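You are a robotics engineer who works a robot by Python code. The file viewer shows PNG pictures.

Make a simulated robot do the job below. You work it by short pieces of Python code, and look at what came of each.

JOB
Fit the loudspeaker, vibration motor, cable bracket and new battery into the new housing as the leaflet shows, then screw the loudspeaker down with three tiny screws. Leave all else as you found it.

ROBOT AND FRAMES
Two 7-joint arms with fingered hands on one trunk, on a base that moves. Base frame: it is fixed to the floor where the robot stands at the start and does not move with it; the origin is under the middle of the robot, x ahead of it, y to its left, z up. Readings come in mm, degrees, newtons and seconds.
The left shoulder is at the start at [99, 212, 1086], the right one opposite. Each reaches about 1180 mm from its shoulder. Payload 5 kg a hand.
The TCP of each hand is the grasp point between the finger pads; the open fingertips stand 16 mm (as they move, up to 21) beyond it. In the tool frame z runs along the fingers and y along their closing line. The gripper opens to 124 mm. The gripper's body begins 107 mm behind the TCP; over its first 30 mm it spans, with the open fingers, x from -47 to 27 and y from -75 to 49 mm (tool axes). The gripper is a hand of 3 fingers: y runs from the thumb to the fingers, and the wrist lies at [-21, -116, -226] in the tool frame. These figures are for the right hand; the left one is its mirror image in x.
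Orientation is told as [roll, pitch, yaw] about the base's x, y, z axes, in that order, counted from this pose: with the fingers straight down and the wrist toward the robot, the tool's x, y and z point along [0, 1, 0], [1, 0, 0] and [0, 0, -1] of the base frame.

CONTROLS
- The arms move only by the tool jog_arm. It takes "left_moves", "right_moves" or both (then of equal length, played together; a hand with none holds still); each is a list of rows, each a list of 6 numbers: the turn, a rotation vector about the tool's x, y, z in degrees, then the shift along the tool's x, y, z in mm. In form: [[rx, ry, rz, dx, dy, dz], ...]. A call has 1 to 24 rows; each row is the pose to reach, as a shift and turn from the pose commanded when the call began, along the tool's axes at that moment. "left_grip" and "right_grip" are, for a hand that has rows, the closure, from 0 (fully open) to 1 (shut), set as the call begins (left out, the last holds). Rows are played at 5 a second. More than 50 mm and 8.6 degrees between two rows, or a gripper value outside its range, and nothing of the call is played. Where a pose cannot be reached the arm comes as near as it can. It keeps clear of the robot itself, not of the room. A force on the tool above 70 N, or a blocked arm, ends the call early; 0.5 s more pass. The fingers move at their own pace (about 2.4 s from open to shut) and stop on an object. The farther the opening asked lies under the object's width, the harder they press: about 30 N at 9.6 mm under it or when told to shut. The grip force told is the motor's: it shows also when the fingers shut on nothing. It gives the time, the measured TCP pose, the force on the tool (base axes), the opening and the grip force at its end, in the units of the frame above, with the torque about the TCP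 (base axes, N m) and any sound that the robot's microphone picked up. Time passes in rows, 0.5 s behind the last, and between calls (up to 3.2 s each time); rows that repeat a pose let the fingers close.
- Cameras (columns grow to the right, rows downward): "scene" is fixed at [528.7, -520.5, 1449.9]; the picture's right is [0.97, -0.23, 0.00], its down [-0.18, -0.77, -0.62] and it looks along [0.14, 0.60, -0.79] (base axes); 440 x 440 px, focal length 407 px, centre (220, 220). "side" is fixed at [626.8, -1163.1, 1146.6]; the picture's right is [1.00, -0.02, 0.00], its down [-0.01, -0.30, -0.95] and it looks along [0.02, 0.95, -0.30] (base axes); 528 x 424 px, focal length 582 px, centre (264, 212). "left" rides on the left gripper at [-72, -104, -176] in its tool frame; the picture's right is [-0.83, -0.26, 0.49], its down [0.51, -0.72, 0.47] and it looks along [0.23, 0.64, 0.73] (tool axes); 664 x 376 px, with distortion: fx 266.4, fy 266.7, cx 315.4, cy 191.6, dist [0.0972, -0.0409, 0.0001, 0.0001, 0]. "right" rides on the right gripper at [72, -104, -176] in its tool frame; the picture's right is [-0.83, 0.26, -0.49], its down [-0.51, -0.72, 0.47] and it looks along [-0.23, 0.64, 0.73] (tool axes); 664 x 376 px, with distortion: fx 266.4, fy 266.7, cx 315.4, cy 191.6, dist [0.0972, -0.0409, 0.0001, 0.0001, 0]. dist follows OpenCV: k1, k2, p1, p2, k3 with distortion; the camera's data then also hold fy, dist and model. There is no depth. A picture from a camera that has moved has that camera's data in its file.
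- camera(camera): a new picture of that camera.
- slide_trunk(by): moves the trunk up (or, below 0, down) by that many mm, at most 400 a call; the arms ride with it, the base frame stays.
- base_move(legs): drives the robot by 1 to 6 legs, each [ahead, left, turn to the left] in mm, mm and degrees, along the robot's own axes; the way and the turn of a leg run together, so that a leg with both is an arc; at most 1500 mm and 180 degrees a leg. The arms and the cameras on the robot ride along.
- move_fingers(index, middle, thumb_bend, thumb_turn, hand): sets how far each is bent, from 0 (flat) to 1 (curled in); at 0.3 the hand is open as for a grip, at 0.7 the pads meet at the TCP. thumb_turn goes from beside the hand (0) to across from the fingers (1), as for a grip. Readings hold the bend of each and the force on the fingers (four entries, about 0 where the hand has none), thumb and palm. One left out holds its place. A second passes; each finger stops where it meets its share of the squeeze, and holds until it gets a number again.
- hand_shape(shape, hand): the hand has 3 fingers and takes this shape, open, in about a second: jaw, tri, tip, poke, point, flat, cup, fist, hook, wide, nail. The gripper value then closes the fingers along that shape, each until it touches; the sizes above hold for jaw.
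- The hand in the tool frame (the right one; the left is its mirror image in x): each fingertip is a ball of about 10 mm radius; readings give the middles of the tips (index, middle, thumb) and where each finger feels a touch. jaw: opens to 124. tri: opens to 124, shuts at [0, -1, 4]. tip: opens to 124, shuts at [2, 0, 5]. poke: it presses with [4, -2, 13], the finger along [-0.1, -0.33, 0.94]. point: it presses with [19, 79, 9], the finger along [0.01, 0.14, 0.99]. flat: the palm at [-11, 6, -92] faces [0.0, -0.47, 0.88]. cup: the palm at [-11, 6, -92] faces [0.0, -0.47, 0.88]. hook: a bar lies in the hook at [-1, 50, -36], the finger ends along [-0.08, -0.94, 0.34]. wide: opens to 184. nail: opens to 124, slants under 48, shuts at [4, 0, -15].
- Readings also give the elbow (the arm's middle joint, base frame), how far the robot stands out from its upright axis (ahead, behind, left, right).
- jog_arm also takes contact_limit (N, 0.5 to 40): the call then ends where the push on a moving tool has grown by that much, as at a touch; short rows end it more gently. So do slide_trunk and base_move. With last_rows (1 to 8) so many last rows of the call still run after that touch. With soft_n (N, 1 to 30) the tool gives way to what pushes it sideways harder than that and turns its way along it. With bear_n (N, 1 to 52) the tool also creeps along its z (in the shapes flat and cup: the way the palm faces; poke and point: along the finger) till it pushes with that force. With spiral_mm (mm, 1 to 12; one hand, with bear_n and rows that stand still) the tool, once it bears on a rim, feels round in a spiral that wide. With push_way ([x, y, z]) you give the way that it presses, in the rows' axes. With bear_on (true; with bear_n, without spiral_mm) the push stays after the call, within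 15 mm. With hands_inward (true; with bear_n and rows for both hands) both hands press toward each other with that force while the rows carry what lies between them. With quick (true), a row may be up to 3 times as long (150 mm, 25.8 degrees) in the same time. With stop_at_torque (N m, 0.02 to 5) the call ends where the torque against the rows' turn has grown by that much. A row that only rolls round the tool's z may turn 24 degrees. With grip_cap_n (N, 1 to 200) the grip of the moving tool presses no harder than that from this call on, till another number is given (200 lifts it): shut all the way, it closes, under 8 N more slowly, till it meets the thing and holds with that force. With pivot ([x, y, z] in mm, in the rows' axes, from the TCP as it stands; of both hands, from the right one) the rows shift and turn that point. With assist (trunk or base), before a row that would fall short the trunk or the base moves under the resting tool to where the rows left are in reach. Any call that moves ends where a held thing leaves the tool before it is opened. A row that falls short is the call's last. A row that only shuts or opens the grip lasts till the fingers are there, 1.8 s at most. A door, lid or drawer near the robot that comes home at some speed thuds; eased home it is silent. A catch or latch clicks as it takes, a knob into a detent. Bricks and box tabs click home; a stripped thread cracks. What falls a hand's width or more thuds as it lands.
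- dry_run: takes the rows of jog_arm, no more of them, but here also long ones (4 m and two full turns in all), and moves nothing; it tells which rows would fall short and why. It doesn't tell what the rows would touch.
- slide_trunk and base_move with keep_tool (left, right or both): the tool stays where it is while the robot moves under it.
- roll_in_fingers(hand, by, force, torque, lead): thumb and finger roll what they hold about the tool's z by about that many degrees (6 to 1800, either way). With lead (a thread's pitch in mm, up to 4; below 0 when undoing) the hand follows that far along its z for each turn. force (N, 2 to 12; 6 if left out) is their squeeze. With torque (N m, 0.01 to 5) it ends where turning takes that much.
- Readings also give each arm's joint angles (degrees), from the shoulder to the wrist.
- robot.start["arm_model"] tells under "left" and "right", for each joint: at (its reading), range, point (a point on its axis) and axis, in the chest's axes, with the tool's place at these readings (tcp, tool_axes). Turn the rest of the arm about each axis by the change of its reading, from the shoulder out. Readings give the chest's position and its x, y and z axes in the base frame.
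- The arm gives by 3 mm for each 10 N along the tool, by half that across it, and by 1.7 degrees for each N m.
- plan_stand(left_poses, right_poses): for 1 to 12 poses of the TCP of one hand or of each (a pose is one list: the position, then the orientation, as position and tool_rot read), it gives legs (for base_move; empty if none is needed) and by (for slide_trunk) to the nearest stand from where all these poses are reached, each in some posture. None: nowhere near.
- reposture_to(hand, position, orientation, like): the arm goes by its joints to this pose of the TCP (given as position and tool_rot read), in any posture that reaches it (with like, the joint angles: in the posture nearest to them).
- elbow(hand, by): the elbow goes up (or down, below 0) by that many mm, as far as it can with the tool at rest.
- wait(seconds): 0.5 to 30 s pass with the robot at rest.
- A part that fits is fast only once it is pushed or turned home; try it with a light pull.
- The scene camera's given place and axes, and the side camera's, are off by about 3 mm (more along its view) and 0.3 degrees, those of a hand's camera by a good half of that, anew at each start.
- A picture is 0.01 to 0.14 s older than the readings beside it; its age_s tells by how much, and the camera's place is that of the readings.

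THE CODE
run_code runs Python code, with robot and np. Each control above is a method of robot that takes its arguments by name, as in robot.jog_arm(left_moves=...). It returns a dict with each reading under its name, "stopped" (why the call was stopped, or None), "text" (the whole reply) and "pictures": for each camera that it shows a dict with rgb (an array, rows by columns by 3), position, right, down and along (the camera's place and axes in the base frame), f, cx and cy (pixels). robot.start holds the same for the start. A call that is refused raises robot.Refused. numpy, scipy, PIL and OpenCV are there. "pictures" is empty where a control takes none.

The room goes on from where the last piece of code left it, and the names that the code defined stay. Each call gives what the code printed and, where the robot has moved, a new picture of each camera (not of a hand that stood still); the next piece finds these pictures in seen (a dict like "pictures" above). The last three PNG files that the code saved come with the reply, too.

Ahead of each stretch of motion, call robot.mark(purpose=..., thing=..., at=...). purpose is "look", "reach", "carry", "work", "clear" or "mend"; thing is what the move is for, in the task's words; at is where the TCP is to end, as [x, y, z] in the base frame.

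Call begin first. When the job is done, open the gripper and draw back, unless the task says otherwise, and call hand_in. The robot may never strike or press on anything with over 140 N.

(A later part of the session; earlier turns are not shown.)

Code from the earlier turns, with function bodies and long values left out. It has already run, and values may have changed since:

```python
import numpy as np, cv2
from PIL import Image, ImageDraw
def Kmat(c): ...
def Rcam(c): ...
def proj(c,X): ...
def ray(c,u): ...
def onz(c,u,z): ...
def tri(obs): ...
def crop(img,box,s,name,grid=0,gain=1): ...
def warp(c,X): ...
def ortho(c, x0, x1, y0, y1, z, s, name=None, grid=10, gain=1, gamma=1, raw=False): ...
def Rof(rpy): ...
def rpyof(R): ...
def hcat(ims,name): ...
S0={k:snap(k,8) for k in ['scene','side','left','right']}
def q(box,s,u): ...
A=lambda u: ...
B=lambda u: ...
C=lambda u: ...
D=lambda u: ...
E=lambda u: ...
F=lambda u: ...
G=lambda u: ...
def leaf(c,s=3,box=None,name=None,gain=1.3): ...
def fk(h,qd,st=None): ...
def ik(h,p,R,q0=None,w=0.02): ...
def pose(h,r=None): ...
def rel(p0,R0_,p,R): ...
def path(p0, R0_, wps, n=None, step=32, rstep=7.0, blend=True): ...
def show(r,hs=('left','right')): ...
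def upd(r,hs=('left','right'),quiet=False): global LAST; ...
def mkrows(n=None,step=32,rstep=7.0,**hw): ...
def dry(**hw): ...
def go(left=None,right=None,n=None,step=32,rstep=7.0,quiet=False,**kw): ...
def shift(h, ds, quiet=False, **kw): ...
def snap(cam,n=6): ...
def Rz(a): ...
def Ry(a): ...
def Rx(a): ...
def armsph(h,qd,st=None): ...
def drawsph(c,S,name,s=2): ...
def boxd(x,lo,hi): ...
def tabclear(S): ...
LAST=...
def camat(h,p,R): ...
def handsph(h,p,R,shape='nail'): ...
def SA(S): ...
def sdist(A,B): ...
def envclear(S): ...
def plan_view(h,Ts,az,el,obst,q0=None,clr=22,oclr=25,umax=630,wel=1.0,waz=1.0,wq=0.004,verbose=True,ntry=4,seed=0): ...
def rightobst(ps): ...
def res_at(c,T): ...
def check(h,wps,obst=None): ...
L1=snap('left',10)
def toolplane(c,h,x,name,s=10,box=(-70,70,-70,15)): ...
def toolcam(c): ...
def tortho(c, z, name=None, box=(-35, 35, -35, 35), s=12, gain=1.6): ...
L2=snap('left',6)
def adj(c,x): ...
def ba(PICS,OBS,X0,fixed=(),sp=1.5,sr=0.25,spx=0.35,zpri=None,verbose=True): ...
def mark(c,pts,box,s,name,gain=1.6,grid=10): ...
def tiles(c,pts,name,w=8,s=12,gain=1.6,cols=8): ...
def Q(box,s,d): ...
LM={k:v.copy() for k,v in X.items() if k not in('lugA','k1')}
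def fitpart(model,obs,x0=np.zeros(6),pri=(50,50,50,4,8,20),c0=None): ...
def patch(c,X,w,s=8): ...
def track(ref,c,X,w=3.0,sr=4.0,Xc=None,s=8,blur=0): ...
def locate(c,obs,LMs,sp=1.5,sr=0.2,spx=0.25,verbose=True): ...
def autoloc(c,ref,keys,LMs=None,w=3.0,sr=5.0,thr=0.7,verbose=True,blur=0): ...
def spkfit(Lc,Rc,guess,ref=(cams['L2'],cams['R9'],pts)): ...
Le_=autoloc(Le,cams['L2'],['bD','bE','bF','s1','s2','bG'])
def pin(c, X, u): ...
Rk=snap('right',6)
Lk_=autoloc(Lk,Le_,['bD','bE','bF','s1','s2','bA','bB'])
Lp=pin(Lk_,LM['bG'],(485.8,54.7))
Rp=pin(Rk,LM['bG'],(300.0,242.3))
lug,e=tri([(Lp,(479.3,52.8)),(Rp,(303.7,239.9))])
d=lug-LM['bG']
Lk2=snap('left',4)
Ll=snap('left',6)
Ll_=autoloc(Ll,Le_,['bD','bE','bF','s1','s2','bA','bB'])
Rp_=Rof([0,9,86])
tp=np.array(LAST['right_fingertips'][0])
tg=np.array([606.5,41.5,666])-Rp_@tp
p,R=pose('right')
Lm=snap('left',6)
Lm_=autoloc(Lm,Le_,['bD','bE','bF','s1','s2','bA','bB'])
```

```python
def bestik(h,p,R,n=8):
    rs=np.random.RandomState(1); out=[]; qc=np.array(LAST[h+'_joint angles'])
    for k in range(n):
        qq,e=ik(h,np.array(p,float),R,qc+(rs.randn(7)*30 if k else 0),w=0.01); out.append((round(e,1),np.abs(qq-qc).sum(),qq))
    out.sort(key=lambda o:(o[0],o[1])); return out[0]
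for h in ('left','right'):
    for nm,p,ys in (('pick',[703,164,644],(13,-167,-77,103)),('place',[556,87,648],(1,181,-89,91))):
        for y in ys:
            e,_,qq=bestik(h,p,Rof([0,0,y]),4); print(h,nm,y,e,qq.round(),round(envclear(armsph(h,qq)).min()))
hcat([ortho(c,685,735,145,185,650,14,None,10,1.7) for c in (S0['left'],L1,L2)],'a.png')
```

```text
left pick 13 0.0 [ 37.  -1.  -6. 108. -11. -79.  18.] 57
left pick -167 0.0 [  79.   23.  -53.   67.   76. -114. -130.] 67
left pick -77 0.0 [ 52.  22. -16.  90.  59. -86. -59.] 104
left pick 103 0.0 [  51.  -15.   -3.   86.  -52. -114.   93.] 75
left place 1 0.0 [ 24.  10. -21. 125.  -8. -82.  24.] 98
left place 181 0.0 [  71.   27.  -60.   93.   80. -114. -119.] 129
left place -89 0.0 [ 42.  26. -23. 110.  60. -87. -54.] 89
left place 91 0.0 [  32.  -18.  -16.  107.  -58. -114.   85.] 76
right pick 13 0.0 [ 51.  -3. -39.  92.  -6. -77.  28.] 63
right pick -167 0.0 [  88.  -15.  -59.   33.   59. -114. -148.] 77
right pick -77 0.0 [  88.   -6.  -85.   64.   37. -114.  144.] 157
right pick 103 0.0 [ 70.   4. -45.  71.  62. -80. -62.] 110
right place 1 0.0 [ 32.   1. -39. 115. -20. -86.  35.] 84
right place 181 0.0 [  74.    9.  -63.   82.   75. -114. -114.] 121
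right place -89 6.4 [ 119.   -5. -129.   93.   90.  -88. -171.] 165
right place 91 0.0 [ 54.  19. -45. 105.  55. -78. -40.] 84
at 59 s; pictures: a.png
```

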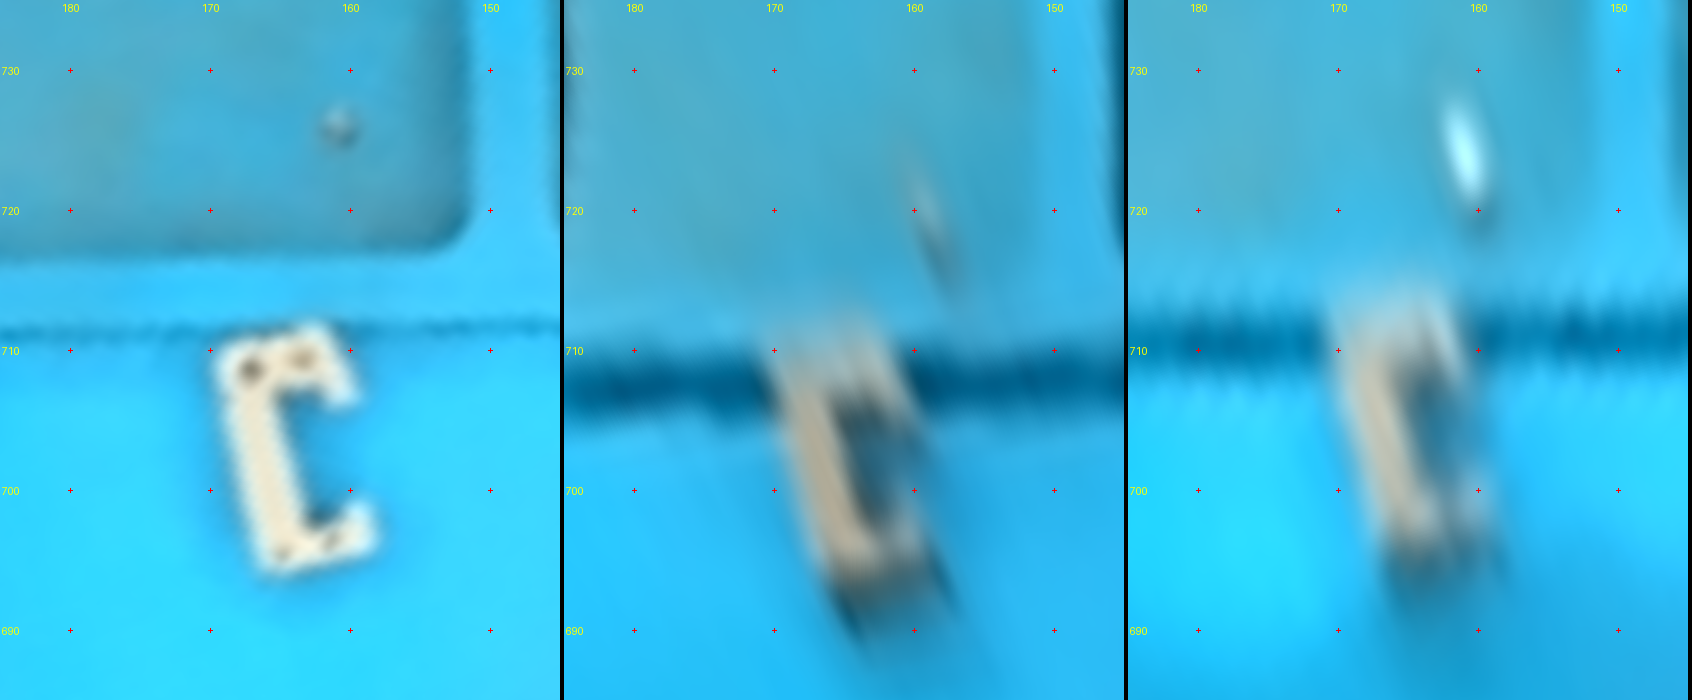

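```python
def obst(h,ps):
    S=[]
    for p,R in ps:
        e,_,qq=bestik(h,np.array(p,float),R,3); S+=armsph(h,qq)+handsph(h,np.array(p,float),R)
    return S
obL=obst('left',[([556,87,648],Rof([0,0,1])),([556,87,680],Rof([0,0,1]))])
VR=plan_view('right',[[545,95,652],[567,80,652]],-110,45,obL,ntry=4,oclr=22,clr=22,waz=.4)
obR=armsph('right',VR['q'])+handsph('right',VR['p'],VR['R'])
VL=plan_view('left',[[695,160,650],[728,209,649],[768,204,649],[727,160,649]],150,45,obR,ntry=6,waz=.15,wel=.5)
VL2=plan_view('left',[[695,160,650],[728,209,649],[727,160,649]],150,45,obR,ntry=6,waz=.15,wel=.5)
```

```text
{'p': [730.22, 110.9, 685.32], 'rpy': [-29.06, -15.18, 94.68], 'cam': [593.04, -32.29, 772.83], 'res': 0.37, 'az': -72.82, 'el': 43.94, 'u': [[32.08, 29.17], [52.35, 87.17]], 'env': 21.94, 'obs': 21.92, 'q': [53.79, 13.71, -34.62, 93.96, 57.92, -55.41, -71.29], 'elbow': [292.67, -305.3, 771.2], 'cost': 10.46}
{'p': [792.52, 318.72, 659.22], 'rpy': [43.23, -16.84, -9.48], 'cam': [643.27, 168.25, 704.64], 'res': 0.31, 'az': -170.13, 'el': 32.33, 'u': [[630.37, 45.36], [423.23, 180.56], [398.81, 128.36], [517.91, 29.75]], 'env': 23.14, 'obs': 24.98, 'q': [42.87, 23.78, -25.21, 97.79, -31.34, -60.6, 20.32], 'elbow': [206.69, 390.7, 764.19], 'cost': 7.19}
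{'p': [800.18, 313.25, 659.18], 'rpy': [43.24, -13.47, -13.94], 'cam': [642.49, 174.12, 711.69], 'res': 0.26, 'az': -178.29, 'el': 40.04, 'u': [[629.84, 33.78], [428.07, 180.26], [511.81, 30.85]], 'env': 25.65, 'obs': 26.67, 'q': [43.53, 23.66, -24.11, 97.64, -25.7, -58.7, 12.78], 'elbow': [211.91, 390.38, 765.63], 'cost': 5.01}
at 59 s; pictures: none, as the robot has not moved
```

```python
robot.mark(purpose='look',thing='cable bracket and tiny screws',at=[800,313,664])
p,R=pose('right')
wr=[(p+[-5,-15,35],Rof([0,5,86])),(np.array([540,-200,715.]),Rof([0,0,89])),(np.array([516,-283,705.]),Rof([0,0,90]))]
pl,Rl=pose('left')
wl=[(pl+[10,25,15],Rl),(np.array([770,305,685.]),VL2['R']),(VL2['p']+[0,0,4],VL2['R'])]
check('left',wl); check('right',wr)
r=shift('right',[[0,-1,6]],quiet=True)
r=go(left=wl,right=wr,right_grip=0.62)
Ln=snap('left',12); Rn=snap('right',8)
crop(Ln['rgb'],(380,0,664,220),5.5,'a.png',20,1.5)
ortho(Ln,685,780,145,225,649,13,'b.png',10,1.5)
```

```text
ikerr,arm-env,hand-env,other: [(0, 102, 30, 46), (0, 99, 33, 59), (0, 91, 32, 71), (0, 82, 29, 72), (0, 74, 29, 53), (0, 68, 33, 39), (0, 62, 37, 32), (0, 56, 36, 35), (0, 50, 29, 43)] [ 43.43  23.33 -23.53  98.06 -25.53 -58.86  11.94]
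ikerr,arm-env,hand-env,other: [(0, 104, 16, 29), (0, 113, 30, 42), (0, 121, 36, 65), (0, 127, 40, 91), (0, 136, 44, 119), (0, 146, 48, 149), (0, 153, 52, 168), (0, 161, 56, 188), (0, 171, 59, 209), (0, 182, 60, 231), (0, 192, 58, 252), (0, 203, 55, 273), (0, 214, 52, 294)] [ 35.55  53.99 -16.97 114.6   85.52 -77.73 -62.12]
t 62.4 stopped: None
  left [800.8, 314.6, 663.0] [42.9, -13.3, -13.8] F [-0.4, -0.2, 0.6] T [0.01, -0.01, -0.04] w 23.6 g 0.0 ff [0.1, 0.0, 0.1, 0.0, 0.0, 0.0]
     tips [[-4.9, 21.2, -14.3], [13.2, -4.2, -57.2], [-2.6, -21.5, -17.3]] q [43.4, 23.2, -23.3, 98.0, -25.3, -58.9, 11.7]
  right [516.7, -282.7, 705.7] [-0.1, 0.1, 89.8] F [-0.6, 0.5, -0.3] T [0.01, 0.01, -0.02] w 47.3 g 0.2 ff [0.0, 0.0, 0.0, 0.0, 0.0, 0.0]
     tips [[3.6, 34.1, -14.5], [-13.1, -5.5, -56.8], [1.9, -33.5, -16.1]] q [36.0, 54.7, -17.9, 114.7, 85.7, -76.8, -61.7]
   > left joints allow a turn about the tool's z of: [240.0, -180.0]
   > right joints allow a turn about the tool's z of: [210.0, -150.0]
at 62 s; pictures: scene, right, left, side, a.png, b.png
```

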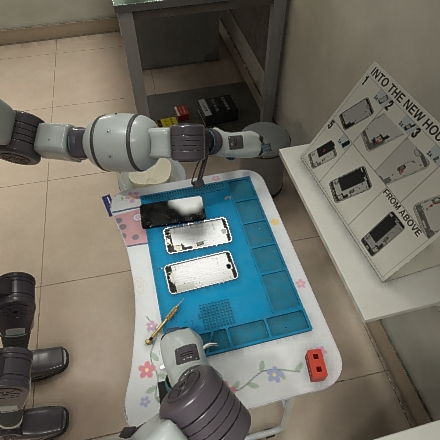

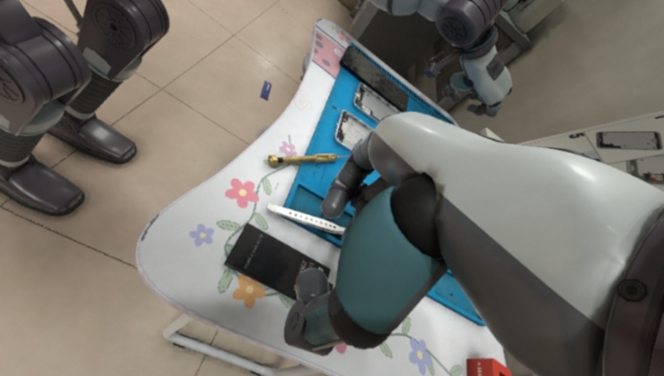

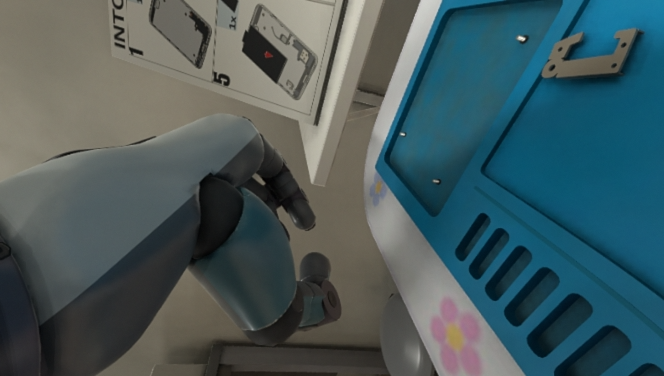

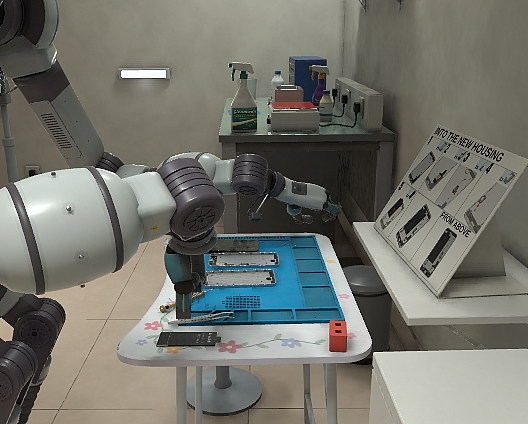

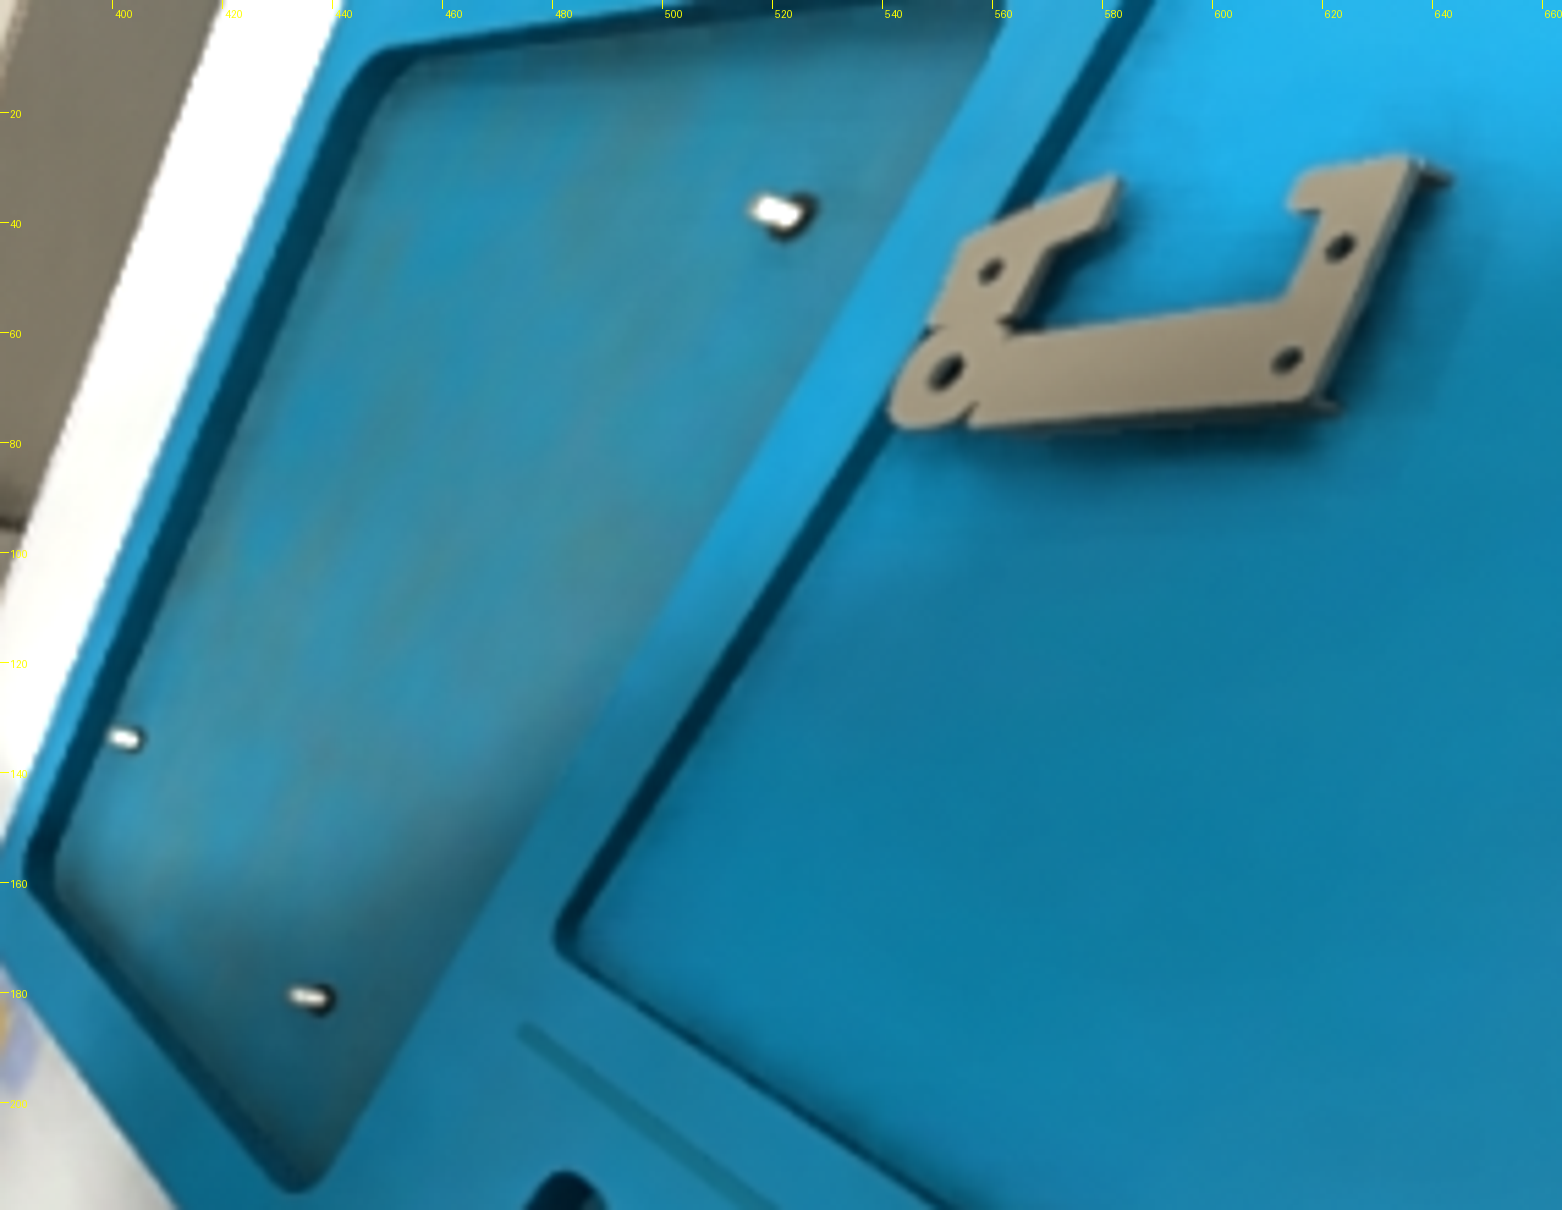

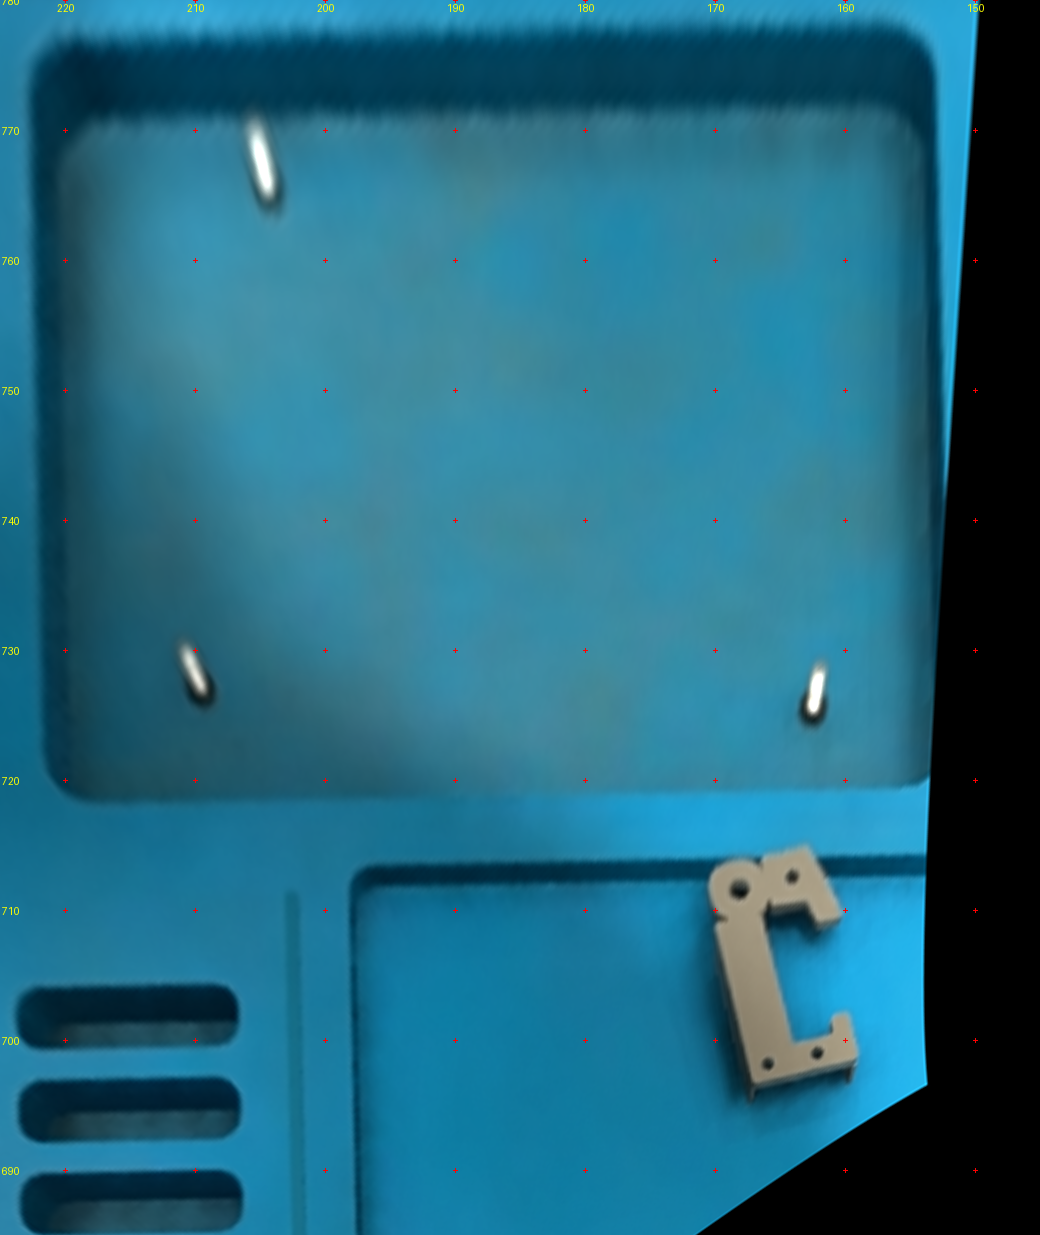

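```python
Hh=lambda u:q((380,0),5.5,u)
c0=S0['left']
o0={k:proj(c0,np.array([*xy,650])) for k,xy in dict(ring=(708.6,167.1),h2=(709.3,163.3),h3=(695.6,164.8),h4=(696.5,161.3)).items()}
on=dict(ring=Hh((945,372)),h2=Hh((991,270)),h3=Hh((1287,360)),h4=Hh((1339,247)))
for k in on: print(k,tri([(c0,o0[k]),(Ln,on[k])]))
ortho(Ln,688,716,154,176,651.3,30,'a.png',5,1.5)
for y in (103,):
    wl=[(np.array([760,240,715.]),Rof([15,-5,25])),(np.array([702,163,690.]),Rof([0,0,y])),(np.array([702,163,644.]),Rof([0,0,y]))]
    check('left',wl); dry(left=wl)
wl=[(np.array([760,240,715.]),Rof([15,-5,-50])),(np.array([702,163,690.]),Rof([0,0,-77])),(np.array([702,163,644.]),Rof([0,0,-77])),(np.array([600,100,700.]),Rof([0,0,10])),(np.array([556,87,650.]),Rof([0,0,91]))]
check('left',wl); dry(left=wl)
```

```text
ring (array([708.24, 167.73, 652.16]), [array([-0.8,  0.2]), array([ 2.57, -3.06])])
h2 (array([708.93, 163.91, 652.32]), [array([-0.78,  0.16]), array([ 2.6 , -3.02])])
h3 (array([695.44, 165.55, 652.03]), [array([-1.01,  0.15]), array([ 4.11, -4.09])])
h4 (array([696.37, 161.98, 651.88]), [array([-0.92,  0.09]), array([ 3.78, -3.71])])
ikerr,arm-env,hand-env,other: [(0, 54, 31, 365), (0, 60, 26, 352), (0, 65, 25, 340), (0, 65, 29, 331), (0, 65, 36, 325), (0, 69, 45, 322), (0, 74, 53, 322), (0, 77, 57, 313), (0, 76, 57, 296), (0, 76, 55, 281), (0, 76, 53, 266), (0, 76, 51, 252), (0, 77, 49, 240), (0, 78, 47, 228), (0, 79, 45, 218), (0, 81, 43, 209), (0, 83, 42, 201), (0, 86, 40, 194), (0, 89, 39, 188), (0, 93, 32, 181), (0, 90, 15, 178), (0, 80, -9, 175)] [  51.17  -18.82    1.29   85.72  -57.61 -110.69   90.47]
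22 rows: every row is in reach
left fingertips at the last pose, as now bent (base frame): [[701.0, 184.0, 657.0], [689.0, 155.0, 700.0], [709.0, 142.0, 660.0]]
ikerr,arm-env,hand-env,other: [(0, 69, 29, 381), (0, 88, 29, 385), (0, 107, 30, 390), (0, 126, 33, 397), (0, 145, 38, 406), (0, 163, 42, 416), (0, 179, 48, 427), (0, 193, 54, 439), (0, 202, 56, 437), (0, 203, 54, 420), (0, 200, 50, 401), (0, 195, 46, 381), (0, 188, 40, 362), (0, 176, 28, 349), (0, 161, 8, 345), (0, 152, -3, 344), (0, 148, -2, 342), (0, 146, 2, 338), (0, 141, 7, 335), (0, 136, 11, 332), (0, 129, 16, 330), (0, 123, 20, 312), (0, 117, 25, 293), (0, 112, 29, 275), (0, 109, 33, 257), (0, 107, 38, 241), (0, 107, 42, 226), (0, 107, 45, 212), (0, 106, 43, 201), (0, 102, 40, 190), (0, 99, 36, 182), (0, 95, 32, 175), (0, 92, 28, 170), (0, 89, 25, 166), (0, 86, 21, 165), (0, 83, 17, 166), (0, 80, 14, 168), (0, 78, 11, 166), (0, 77, 7, 158), (0, 77, 4, 152), (0, 77, 0, 147), (0, 77, -3, 143)] [  31.59  -18.05  -15.96  107.18  -58.79 -114.     84.44]
42 rows: every row is in reach
left fingertips at the last pose, as now bent (base frame): [[559.0, 108.0, 662.0], [542.0, 82.0, 705.0], [558.0, 65.0, 665.0]]
at 62 s; pictures: scene, side, a.png
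```

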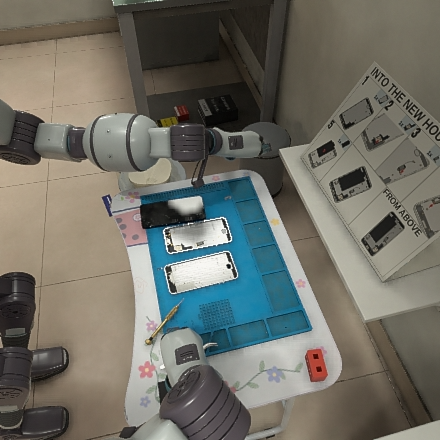

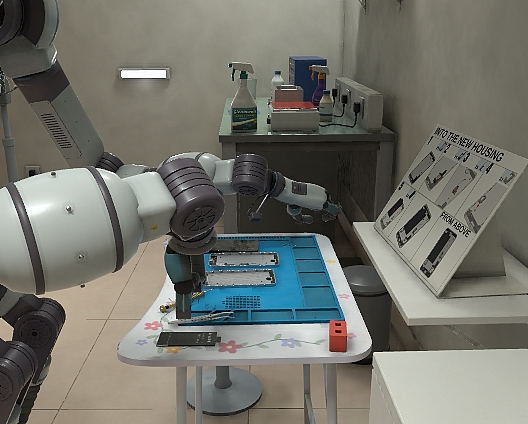

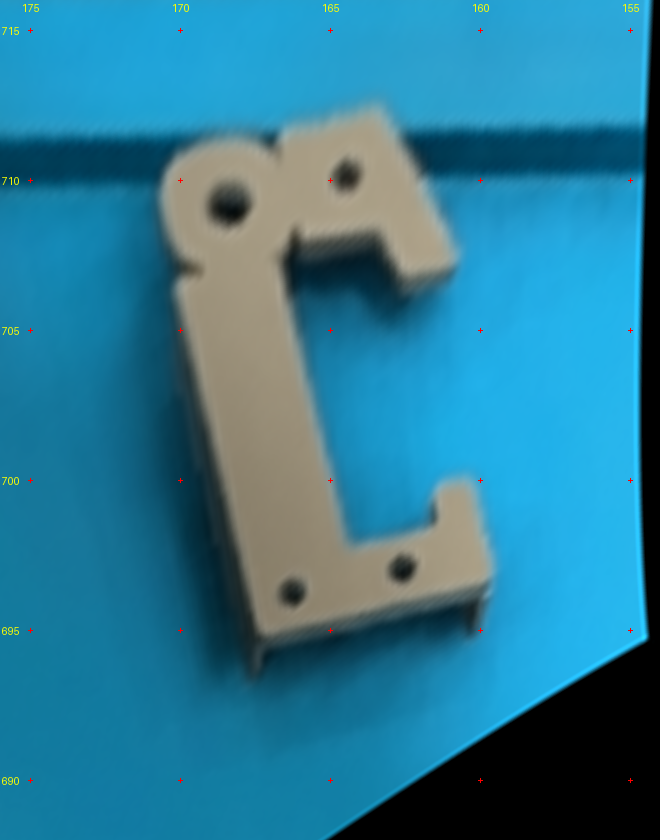

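```python
robot.mark(purpose='reach',thing='cable bracket',at=[699.5,163.5,644])
wl=[(np.array([770,260,710.]),Rof([18,-6,15])),(np.array([702,168,685.]),Rof([0,0,92])),(np.array([699.5,163.5,654.]),Rof([0,0,103]))]
r=go(left=wl,left_grip=0.885)
Lo=snap('left',6)
def tortho(c,z,name=None,box=(-35,35,-35,35),s=12,gain=1.6):
    t=toolcam(c); xs=np.arange(box[0],box[1],1/s); ys=np.arange(box[3],box[2],-1/s)
    X=np.stack(np.broadcast_arrays(xs[:,None],ys[None,:],float(z)),-1)
    im=Image.fromarray(np.clip(warp(t,X)*gain,0,255).astype(np.uint8)); d=ImageDraw.Draw(im)
    for x in range(int(np.ceil(box[0]/10))*10,box[1],10):
        d.text((2,(x-box[0])*s-5),'x%d'%x,fill='yellow')
        for y in range(int(np.ceil(box[2]/10))*10,box[3],10):
            u,v=(box[3]-y)*s,(x-box[0])*s; d.line([u-3,v,u+3,v],fill='red'); d.line([u,v-3,u,v+3],fill='red'); d.text((u-8,2),'y%d'%y,fill='yellow')
    if name: im.save(name)
    return im
def tipsim(c,box,s):
    t=toolcam(c); im=crop(c['rgb'],box,s,None,10,1.6); d=ImageDraw.Draw(im)
    for tp in c['st'][c['cam']+'_fingertips']:
        X=np.array(tp); u=(proj(t,X)+.5-box[:2])*s; rr=10*266.4/((X-t['position'])@t['along'])*s
        d.ellipse([u[0]-rr,u[1]-rr,u[0]+rr,u[1]+rr],outline='red')
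    return im
hcat([tortho(Lo,3,None,(-35,25,-30,35),11),tipsim(Lo,(270,190,350,300),8)],'a.png')
```

```text
t 66.9 stopped: None
  left [698.8, 161.5, 652.5] [-0.3, 0.0, 102.9] F [0.7, 0.3, 1.1] T [0.03, 0.02, -0.03] w 13.6 g 0.1 ff [0.1, 0.1, 0.0, 0.1, 0.1, 0.1]
     tips [[-4.8, 16.9, -14.5], [13.2, -4.2, -57.2], [-3.6, -17.4, -16.0]] q [50.9, -14.7, -3.9, 87.2, -52.5, -115.1, 92.6]
   > left joints allow a turn about the tool's z of: [330.0, -10.0]
at 67 s; pictures: scene, left, side, a.png
```

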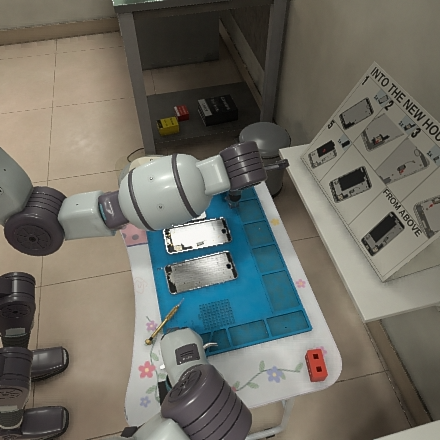

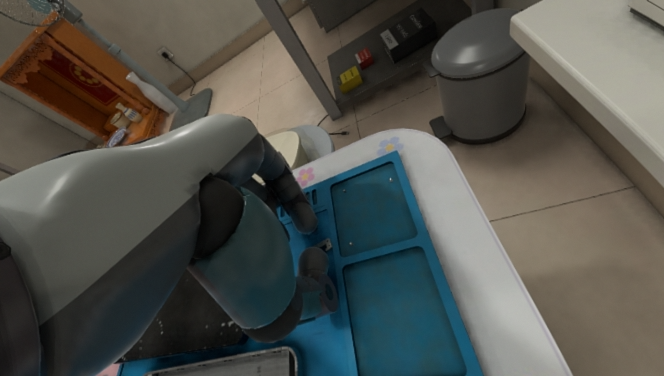

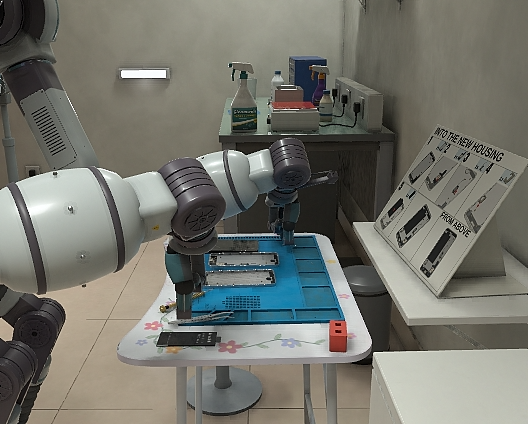

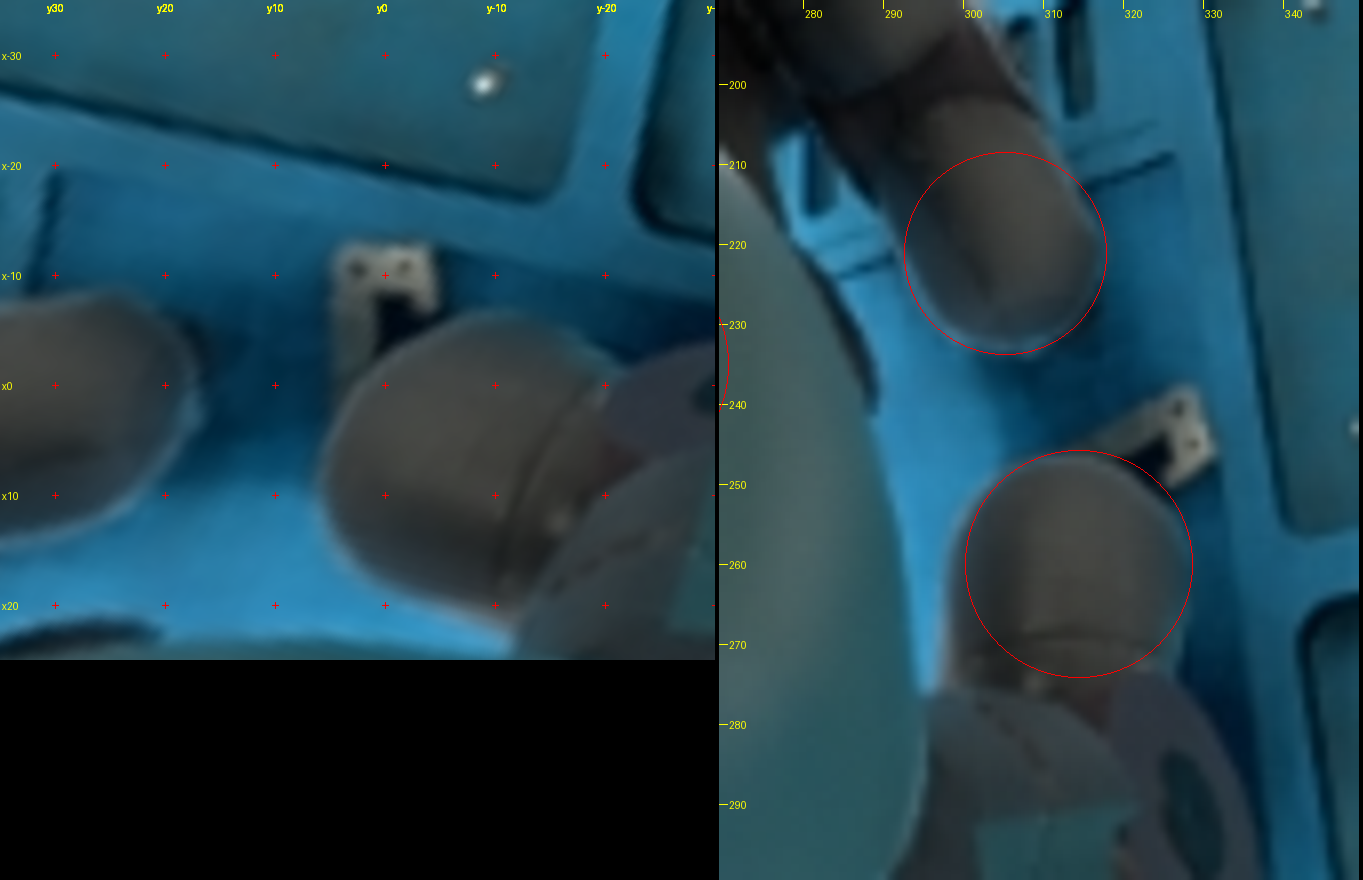

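```python
r=upd(robot.jog_arm(left_moves=[[-1.5,0,0,-0.3,0,3],[-3,0,0,-0.3,0,6]]),('left',),True)
r=upd(robot.jog_arm(left_moves=[[0,0,0,0,0,0]]*7,bear_n=3),('left',))
Lp1=snap('left',6)
hcat([tortho(Lp1,-7,None,(-35,25,-30,35),11),tipsim(Lp1,(270,190,350,300),8)],'a.png')
```

```text
t 69.4 stopped: None
  left [700.0, 163.4, 643.1] [-0.4, -3.2, 102.9] F [1.2, -0.4, 2.4] T [-0.06, 0.03, 0.0] w 15.2 g 0.0 ff [0.0, 0.0, 0.0, 0.0, 2.5, 0.0]
     tips [[-5.3, 17.0, -15.1], [13.2, -4.2, -57.2], [-2.7, -18.2, -17.4]] q [51.1, -14.4, -5.1, 84.7, -54.3, -114.7, 94.0]
   > left_mean force: [-0.19, -0.14, 1.63]
   > left_touch: [-, -, [-3.7, -18.1, -5.9]]
   > right_mean force: [0.02, 0.13, -0.18]
   > left joints allow a turn about the tool's z of: [330.0, -10.0]
at 69 s; pictures: scene, left, side, a.png
```

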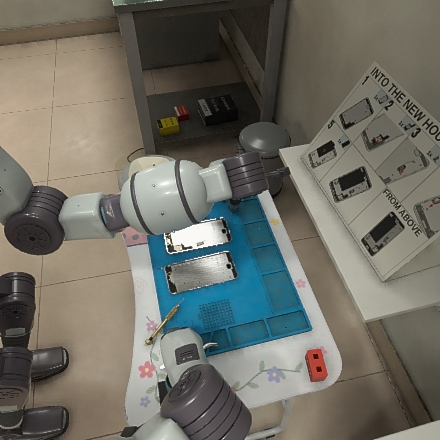

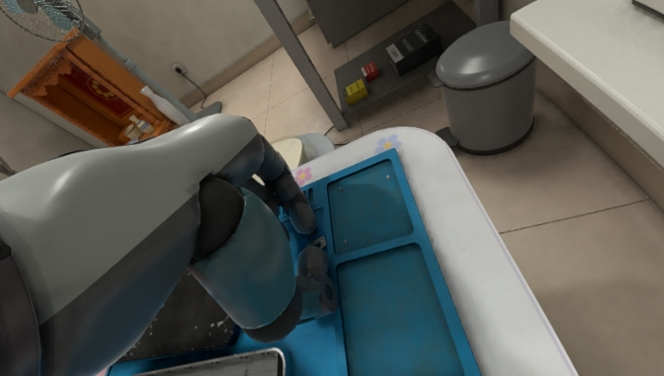

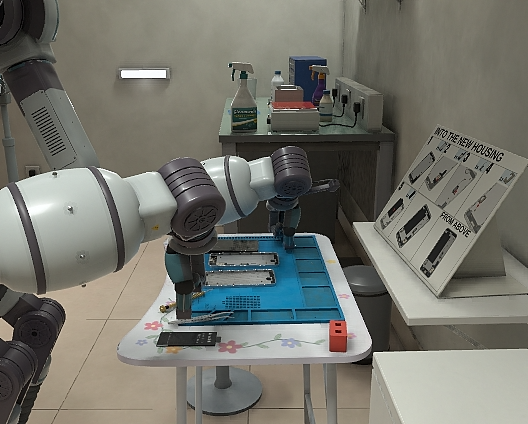

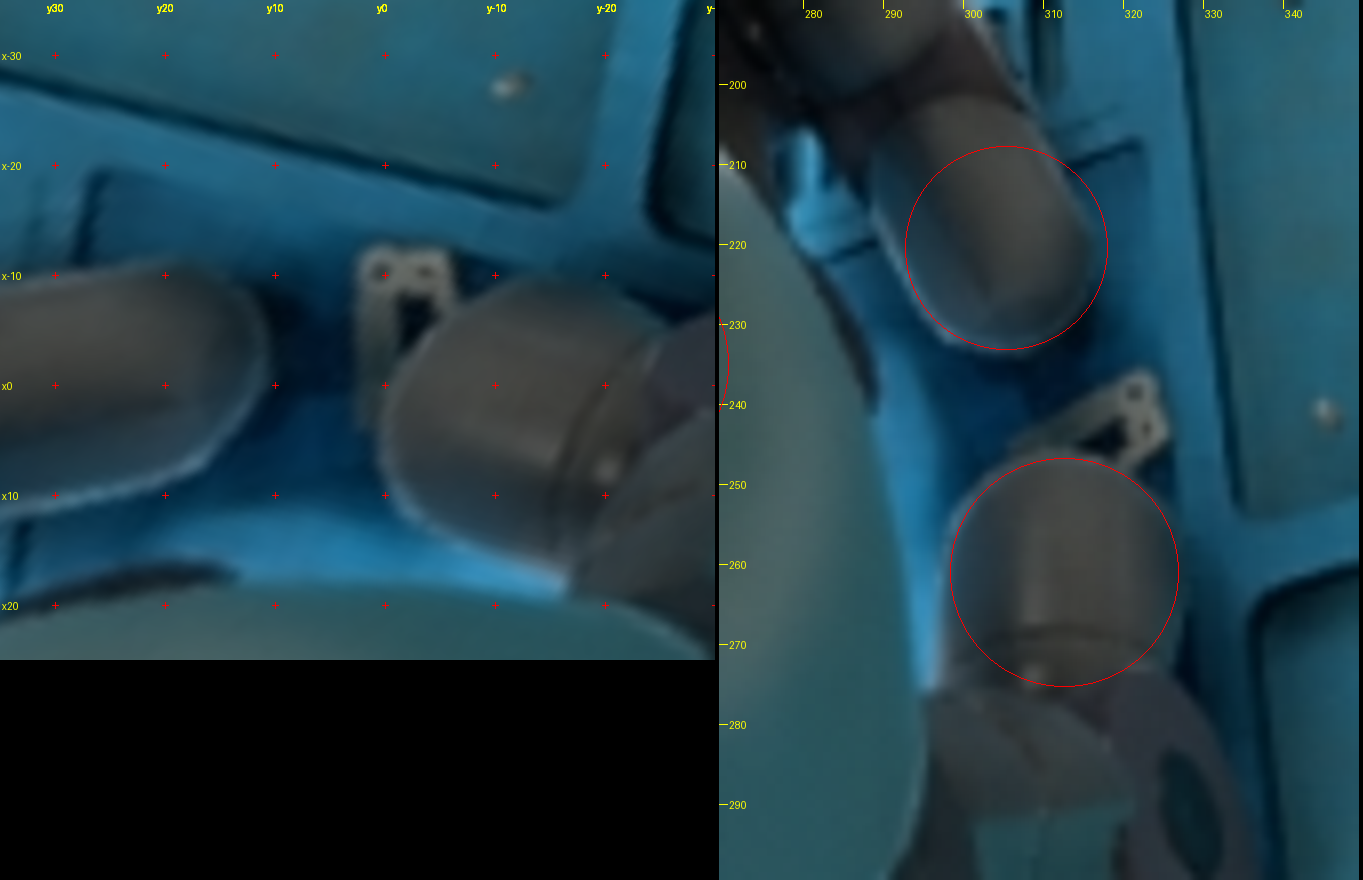

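```python
r=upd(robot.jog_arm(left_moves=[[1,0,0,0,-0.5,0]]*3,bear_n=3,pivot=[-3,-18,-6]),('left',))
r=upd(robot.jog_arm(left_moves=[[0,0,0,0,0,0]]*6,left_grip=1.0,bear_n=3,grip_cap_n=4),('left',))
Lp2=snap('left',6)
hcat([tortho(Lp2,-7,None,(-35,25,-30,35),11,2.2),tipsim(Lp2,(270,190,350,300),8)],'a.png')
```

```text
t 70.1 stopped: None
  left [700.0, 163.3, 643.1] [-0.5, -2.2, 102.9] F [-1.9, 1.5, 3.3] T [0.06, -0.03, 0.03] w 14.4 g 0.0 ff [2.6, 0.0, 0.0, 0.0, 0.4, 0.1]
     tips [[-5.3, 16.8, -14.1], [13.2, -4.2, -57.2], [-2.7, -18.3, -17.1]] q [50.9, -14.5, -4.6, 85.3, -53.7, -114.4, 93.8]
   > left_mean force: [-0.4, 0.66, 3.57]
   > left_touch: [[-9.5, 12.4, -5.8], -, [-2.4, -18.1, -5.6]]
   > right_mean force: [-0.69, -0.15, -0.35]
   > left joints allow a turn about the tool's z of: [330.0, -10.0]
t 71.8 stopped: None
  left [699.9, 162.4, 643.1] [-0.5, -2.2, 102.9] F [0.7, 0.3, 4.4] T [-0.02, -0.05, 0.01] w 1.6 g 4.3 ff [6.3, 0.0, 0.1, 0.0, 4.8, 0.0]
     tips [[-6.2, 9.9, -13.9], [12.9, -4.8, -65.1], [-3.1, -12.8, -16.1]] q [50.9, -14.6, -4.6, 85.3, -53.7, -114.4, 93.8]
   > left_mean force: [-0.1, 1.2, 3.3]
   > left_touch: [[-3.3, 4.9, -6.0], -, [0.1, -6.8, -6.2]]
   > right_mean force: [-0.1, 0.42, 0.02]
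   > left joints allow a turn about the tool's z of: [330.0, -10.0]
at 72 s; pictures: scene, left, side, a.png
```

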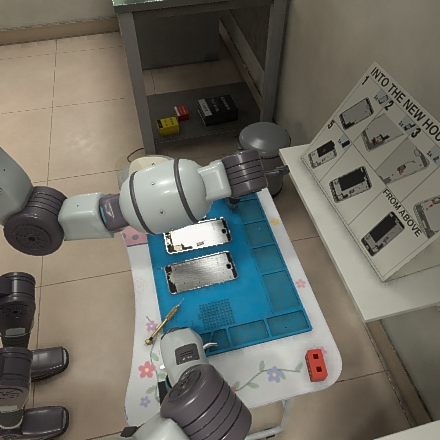

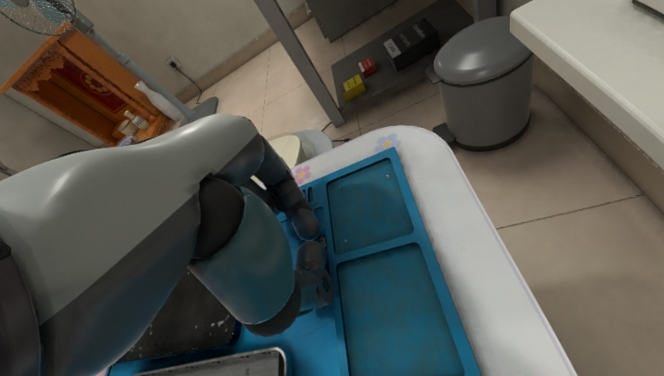

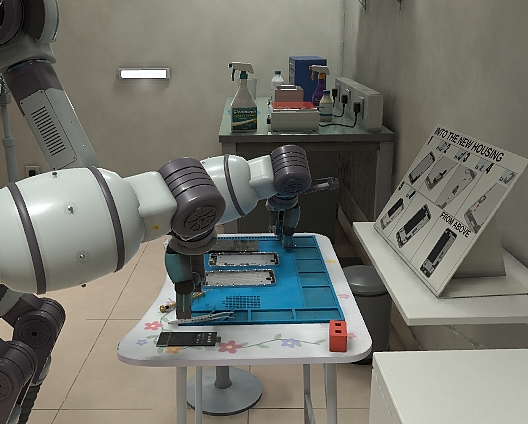

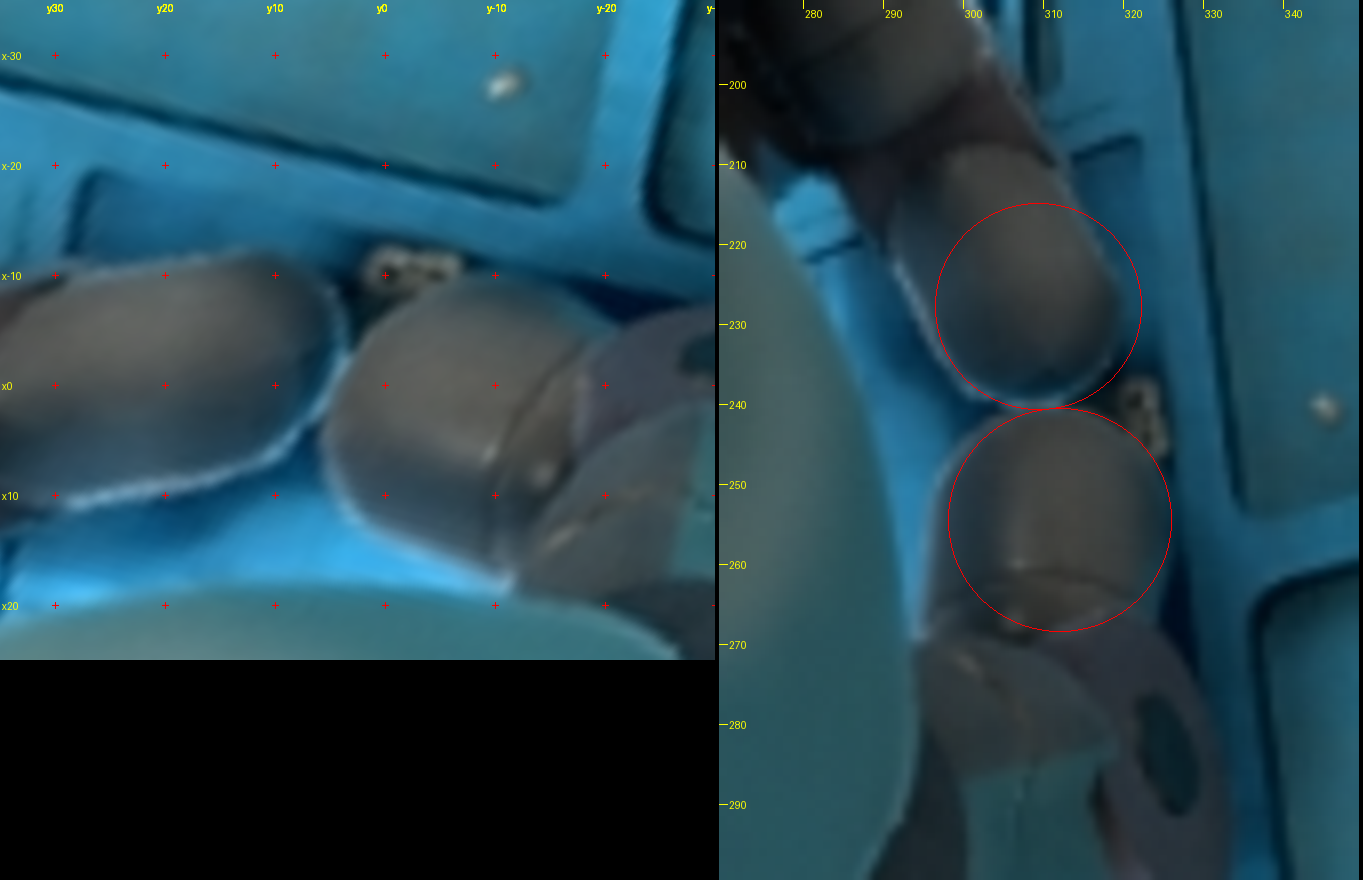

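```python
robot.mark(purpose='carry',thing='cable bracket',at=[559.5,84,651])
r=shift('left',[[0,0,4],[0,0,11],[0,0,19]])
wl=[(np.array([660,140,680.]),Rof([0,0,40])),(np.array([600,105,680.]),Rof([0,0,-30])),(np.array([559.5,84,662.]),Rof([0,-1,-89]))]
check('left',wl)
if not r['stopped'] and min(r['left_finger forces'][0],r['left_finger forces'][4])>1.5:
    r=go(left=wl,rstep=8.3)
Lq=snap('left',8)
hcat([tortho(Lq,-7,None,(-35,25,-30,35),11,1.8),crop(Lq['rgb'],(270,190,400,300),8,None,10,1.8)],'a.png')
```

```text
t 72.8 stopped: None
  left [699.3, 162.2, 661.6] [-0.3, -2.0, 102.8] F [-0.3, 1.0, -0.1] T [0.01, 0.02, -0.01] w 1.4 g 4.2 ff [3.2, 0.0, 0.0, 0.0, 3.2, 0.0]
     tips [[-6.2, 9.9, -13.9], [12.9, -4.0, -66.1], [-3.1, -12.8, -16.1]] q [51.3, -15.4, -4.1, 87.0, -55.3, -115.4, 91.6]
   > left_touch: [[0.3, 2.3, -6.1], -, [-0.5, -4.7, -5.9]]
   > left joints allow a turn about the tool's z of: [330.0, -10.0]
ikerr,arm-env,hand-env,other: [(0, 75, 10, 182), (0, 71, 11, 185), (0, 69, 13, 190), (0, 67, 15, 196), (0, 68, 16, 204), (0, 69, 18, 213), (0, 72, 20, 222), (0, 74, 22, 232), (0, 75, 24, 241), (0, 76, 26, 234), (0, 78, 27, 228), (0, 80, 27, 224), (0, 82, 27, 222), (0, 85, 27, 224), (0, 88, 27, 228), (0, 90, 27, 235), (0, 92, 27, 244), (0, 94, 27, 254), (0, 96, 27, 265), (0, 98, 27, 277), (0, 101, 26, 285), (0, 103, 25, 276), (0, 105, 23, 267), (0, 107, 21, 259), (0, 110, 19, 251), (0, 112, 17, 244), (0, 113, 16, 237), (0, 114, 14, 231), (0, 115, 12, 226), (0, 115, 10, 221), (0, 114, 9, 217)] [ 46.19  32.38 -30.64 110.49  66.13 -80.15 -50.03]
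t 79.0 stopped: None
  left [559.8, 82.3, 661.7] [-0.1, -1.0, -89.1] F [-0.1, -0.8, -0.2] T [0.0, -0.02, -0.03] w 1.3 g 4.1 ff [3.1, 0.0, 0.0, 0.1, 3.0, 0.1]
     tips [[-6.2, 9.9, -13.9], [12.9, -4.0, -66.1], [-1.8, -13.3, -16.2]] q [52.4, 39.3, -40.9, 110.4, 71.2, -71.6, -46.6]
   > left_touch: [[-0.2, 3.4, -5.7], -, [1.0, -4.9, -6.7]]
   > left joints allow a turn about the tool's z of: [170.0, -180.0]
at 79 s; pictures: scene, left, side, a.png
```

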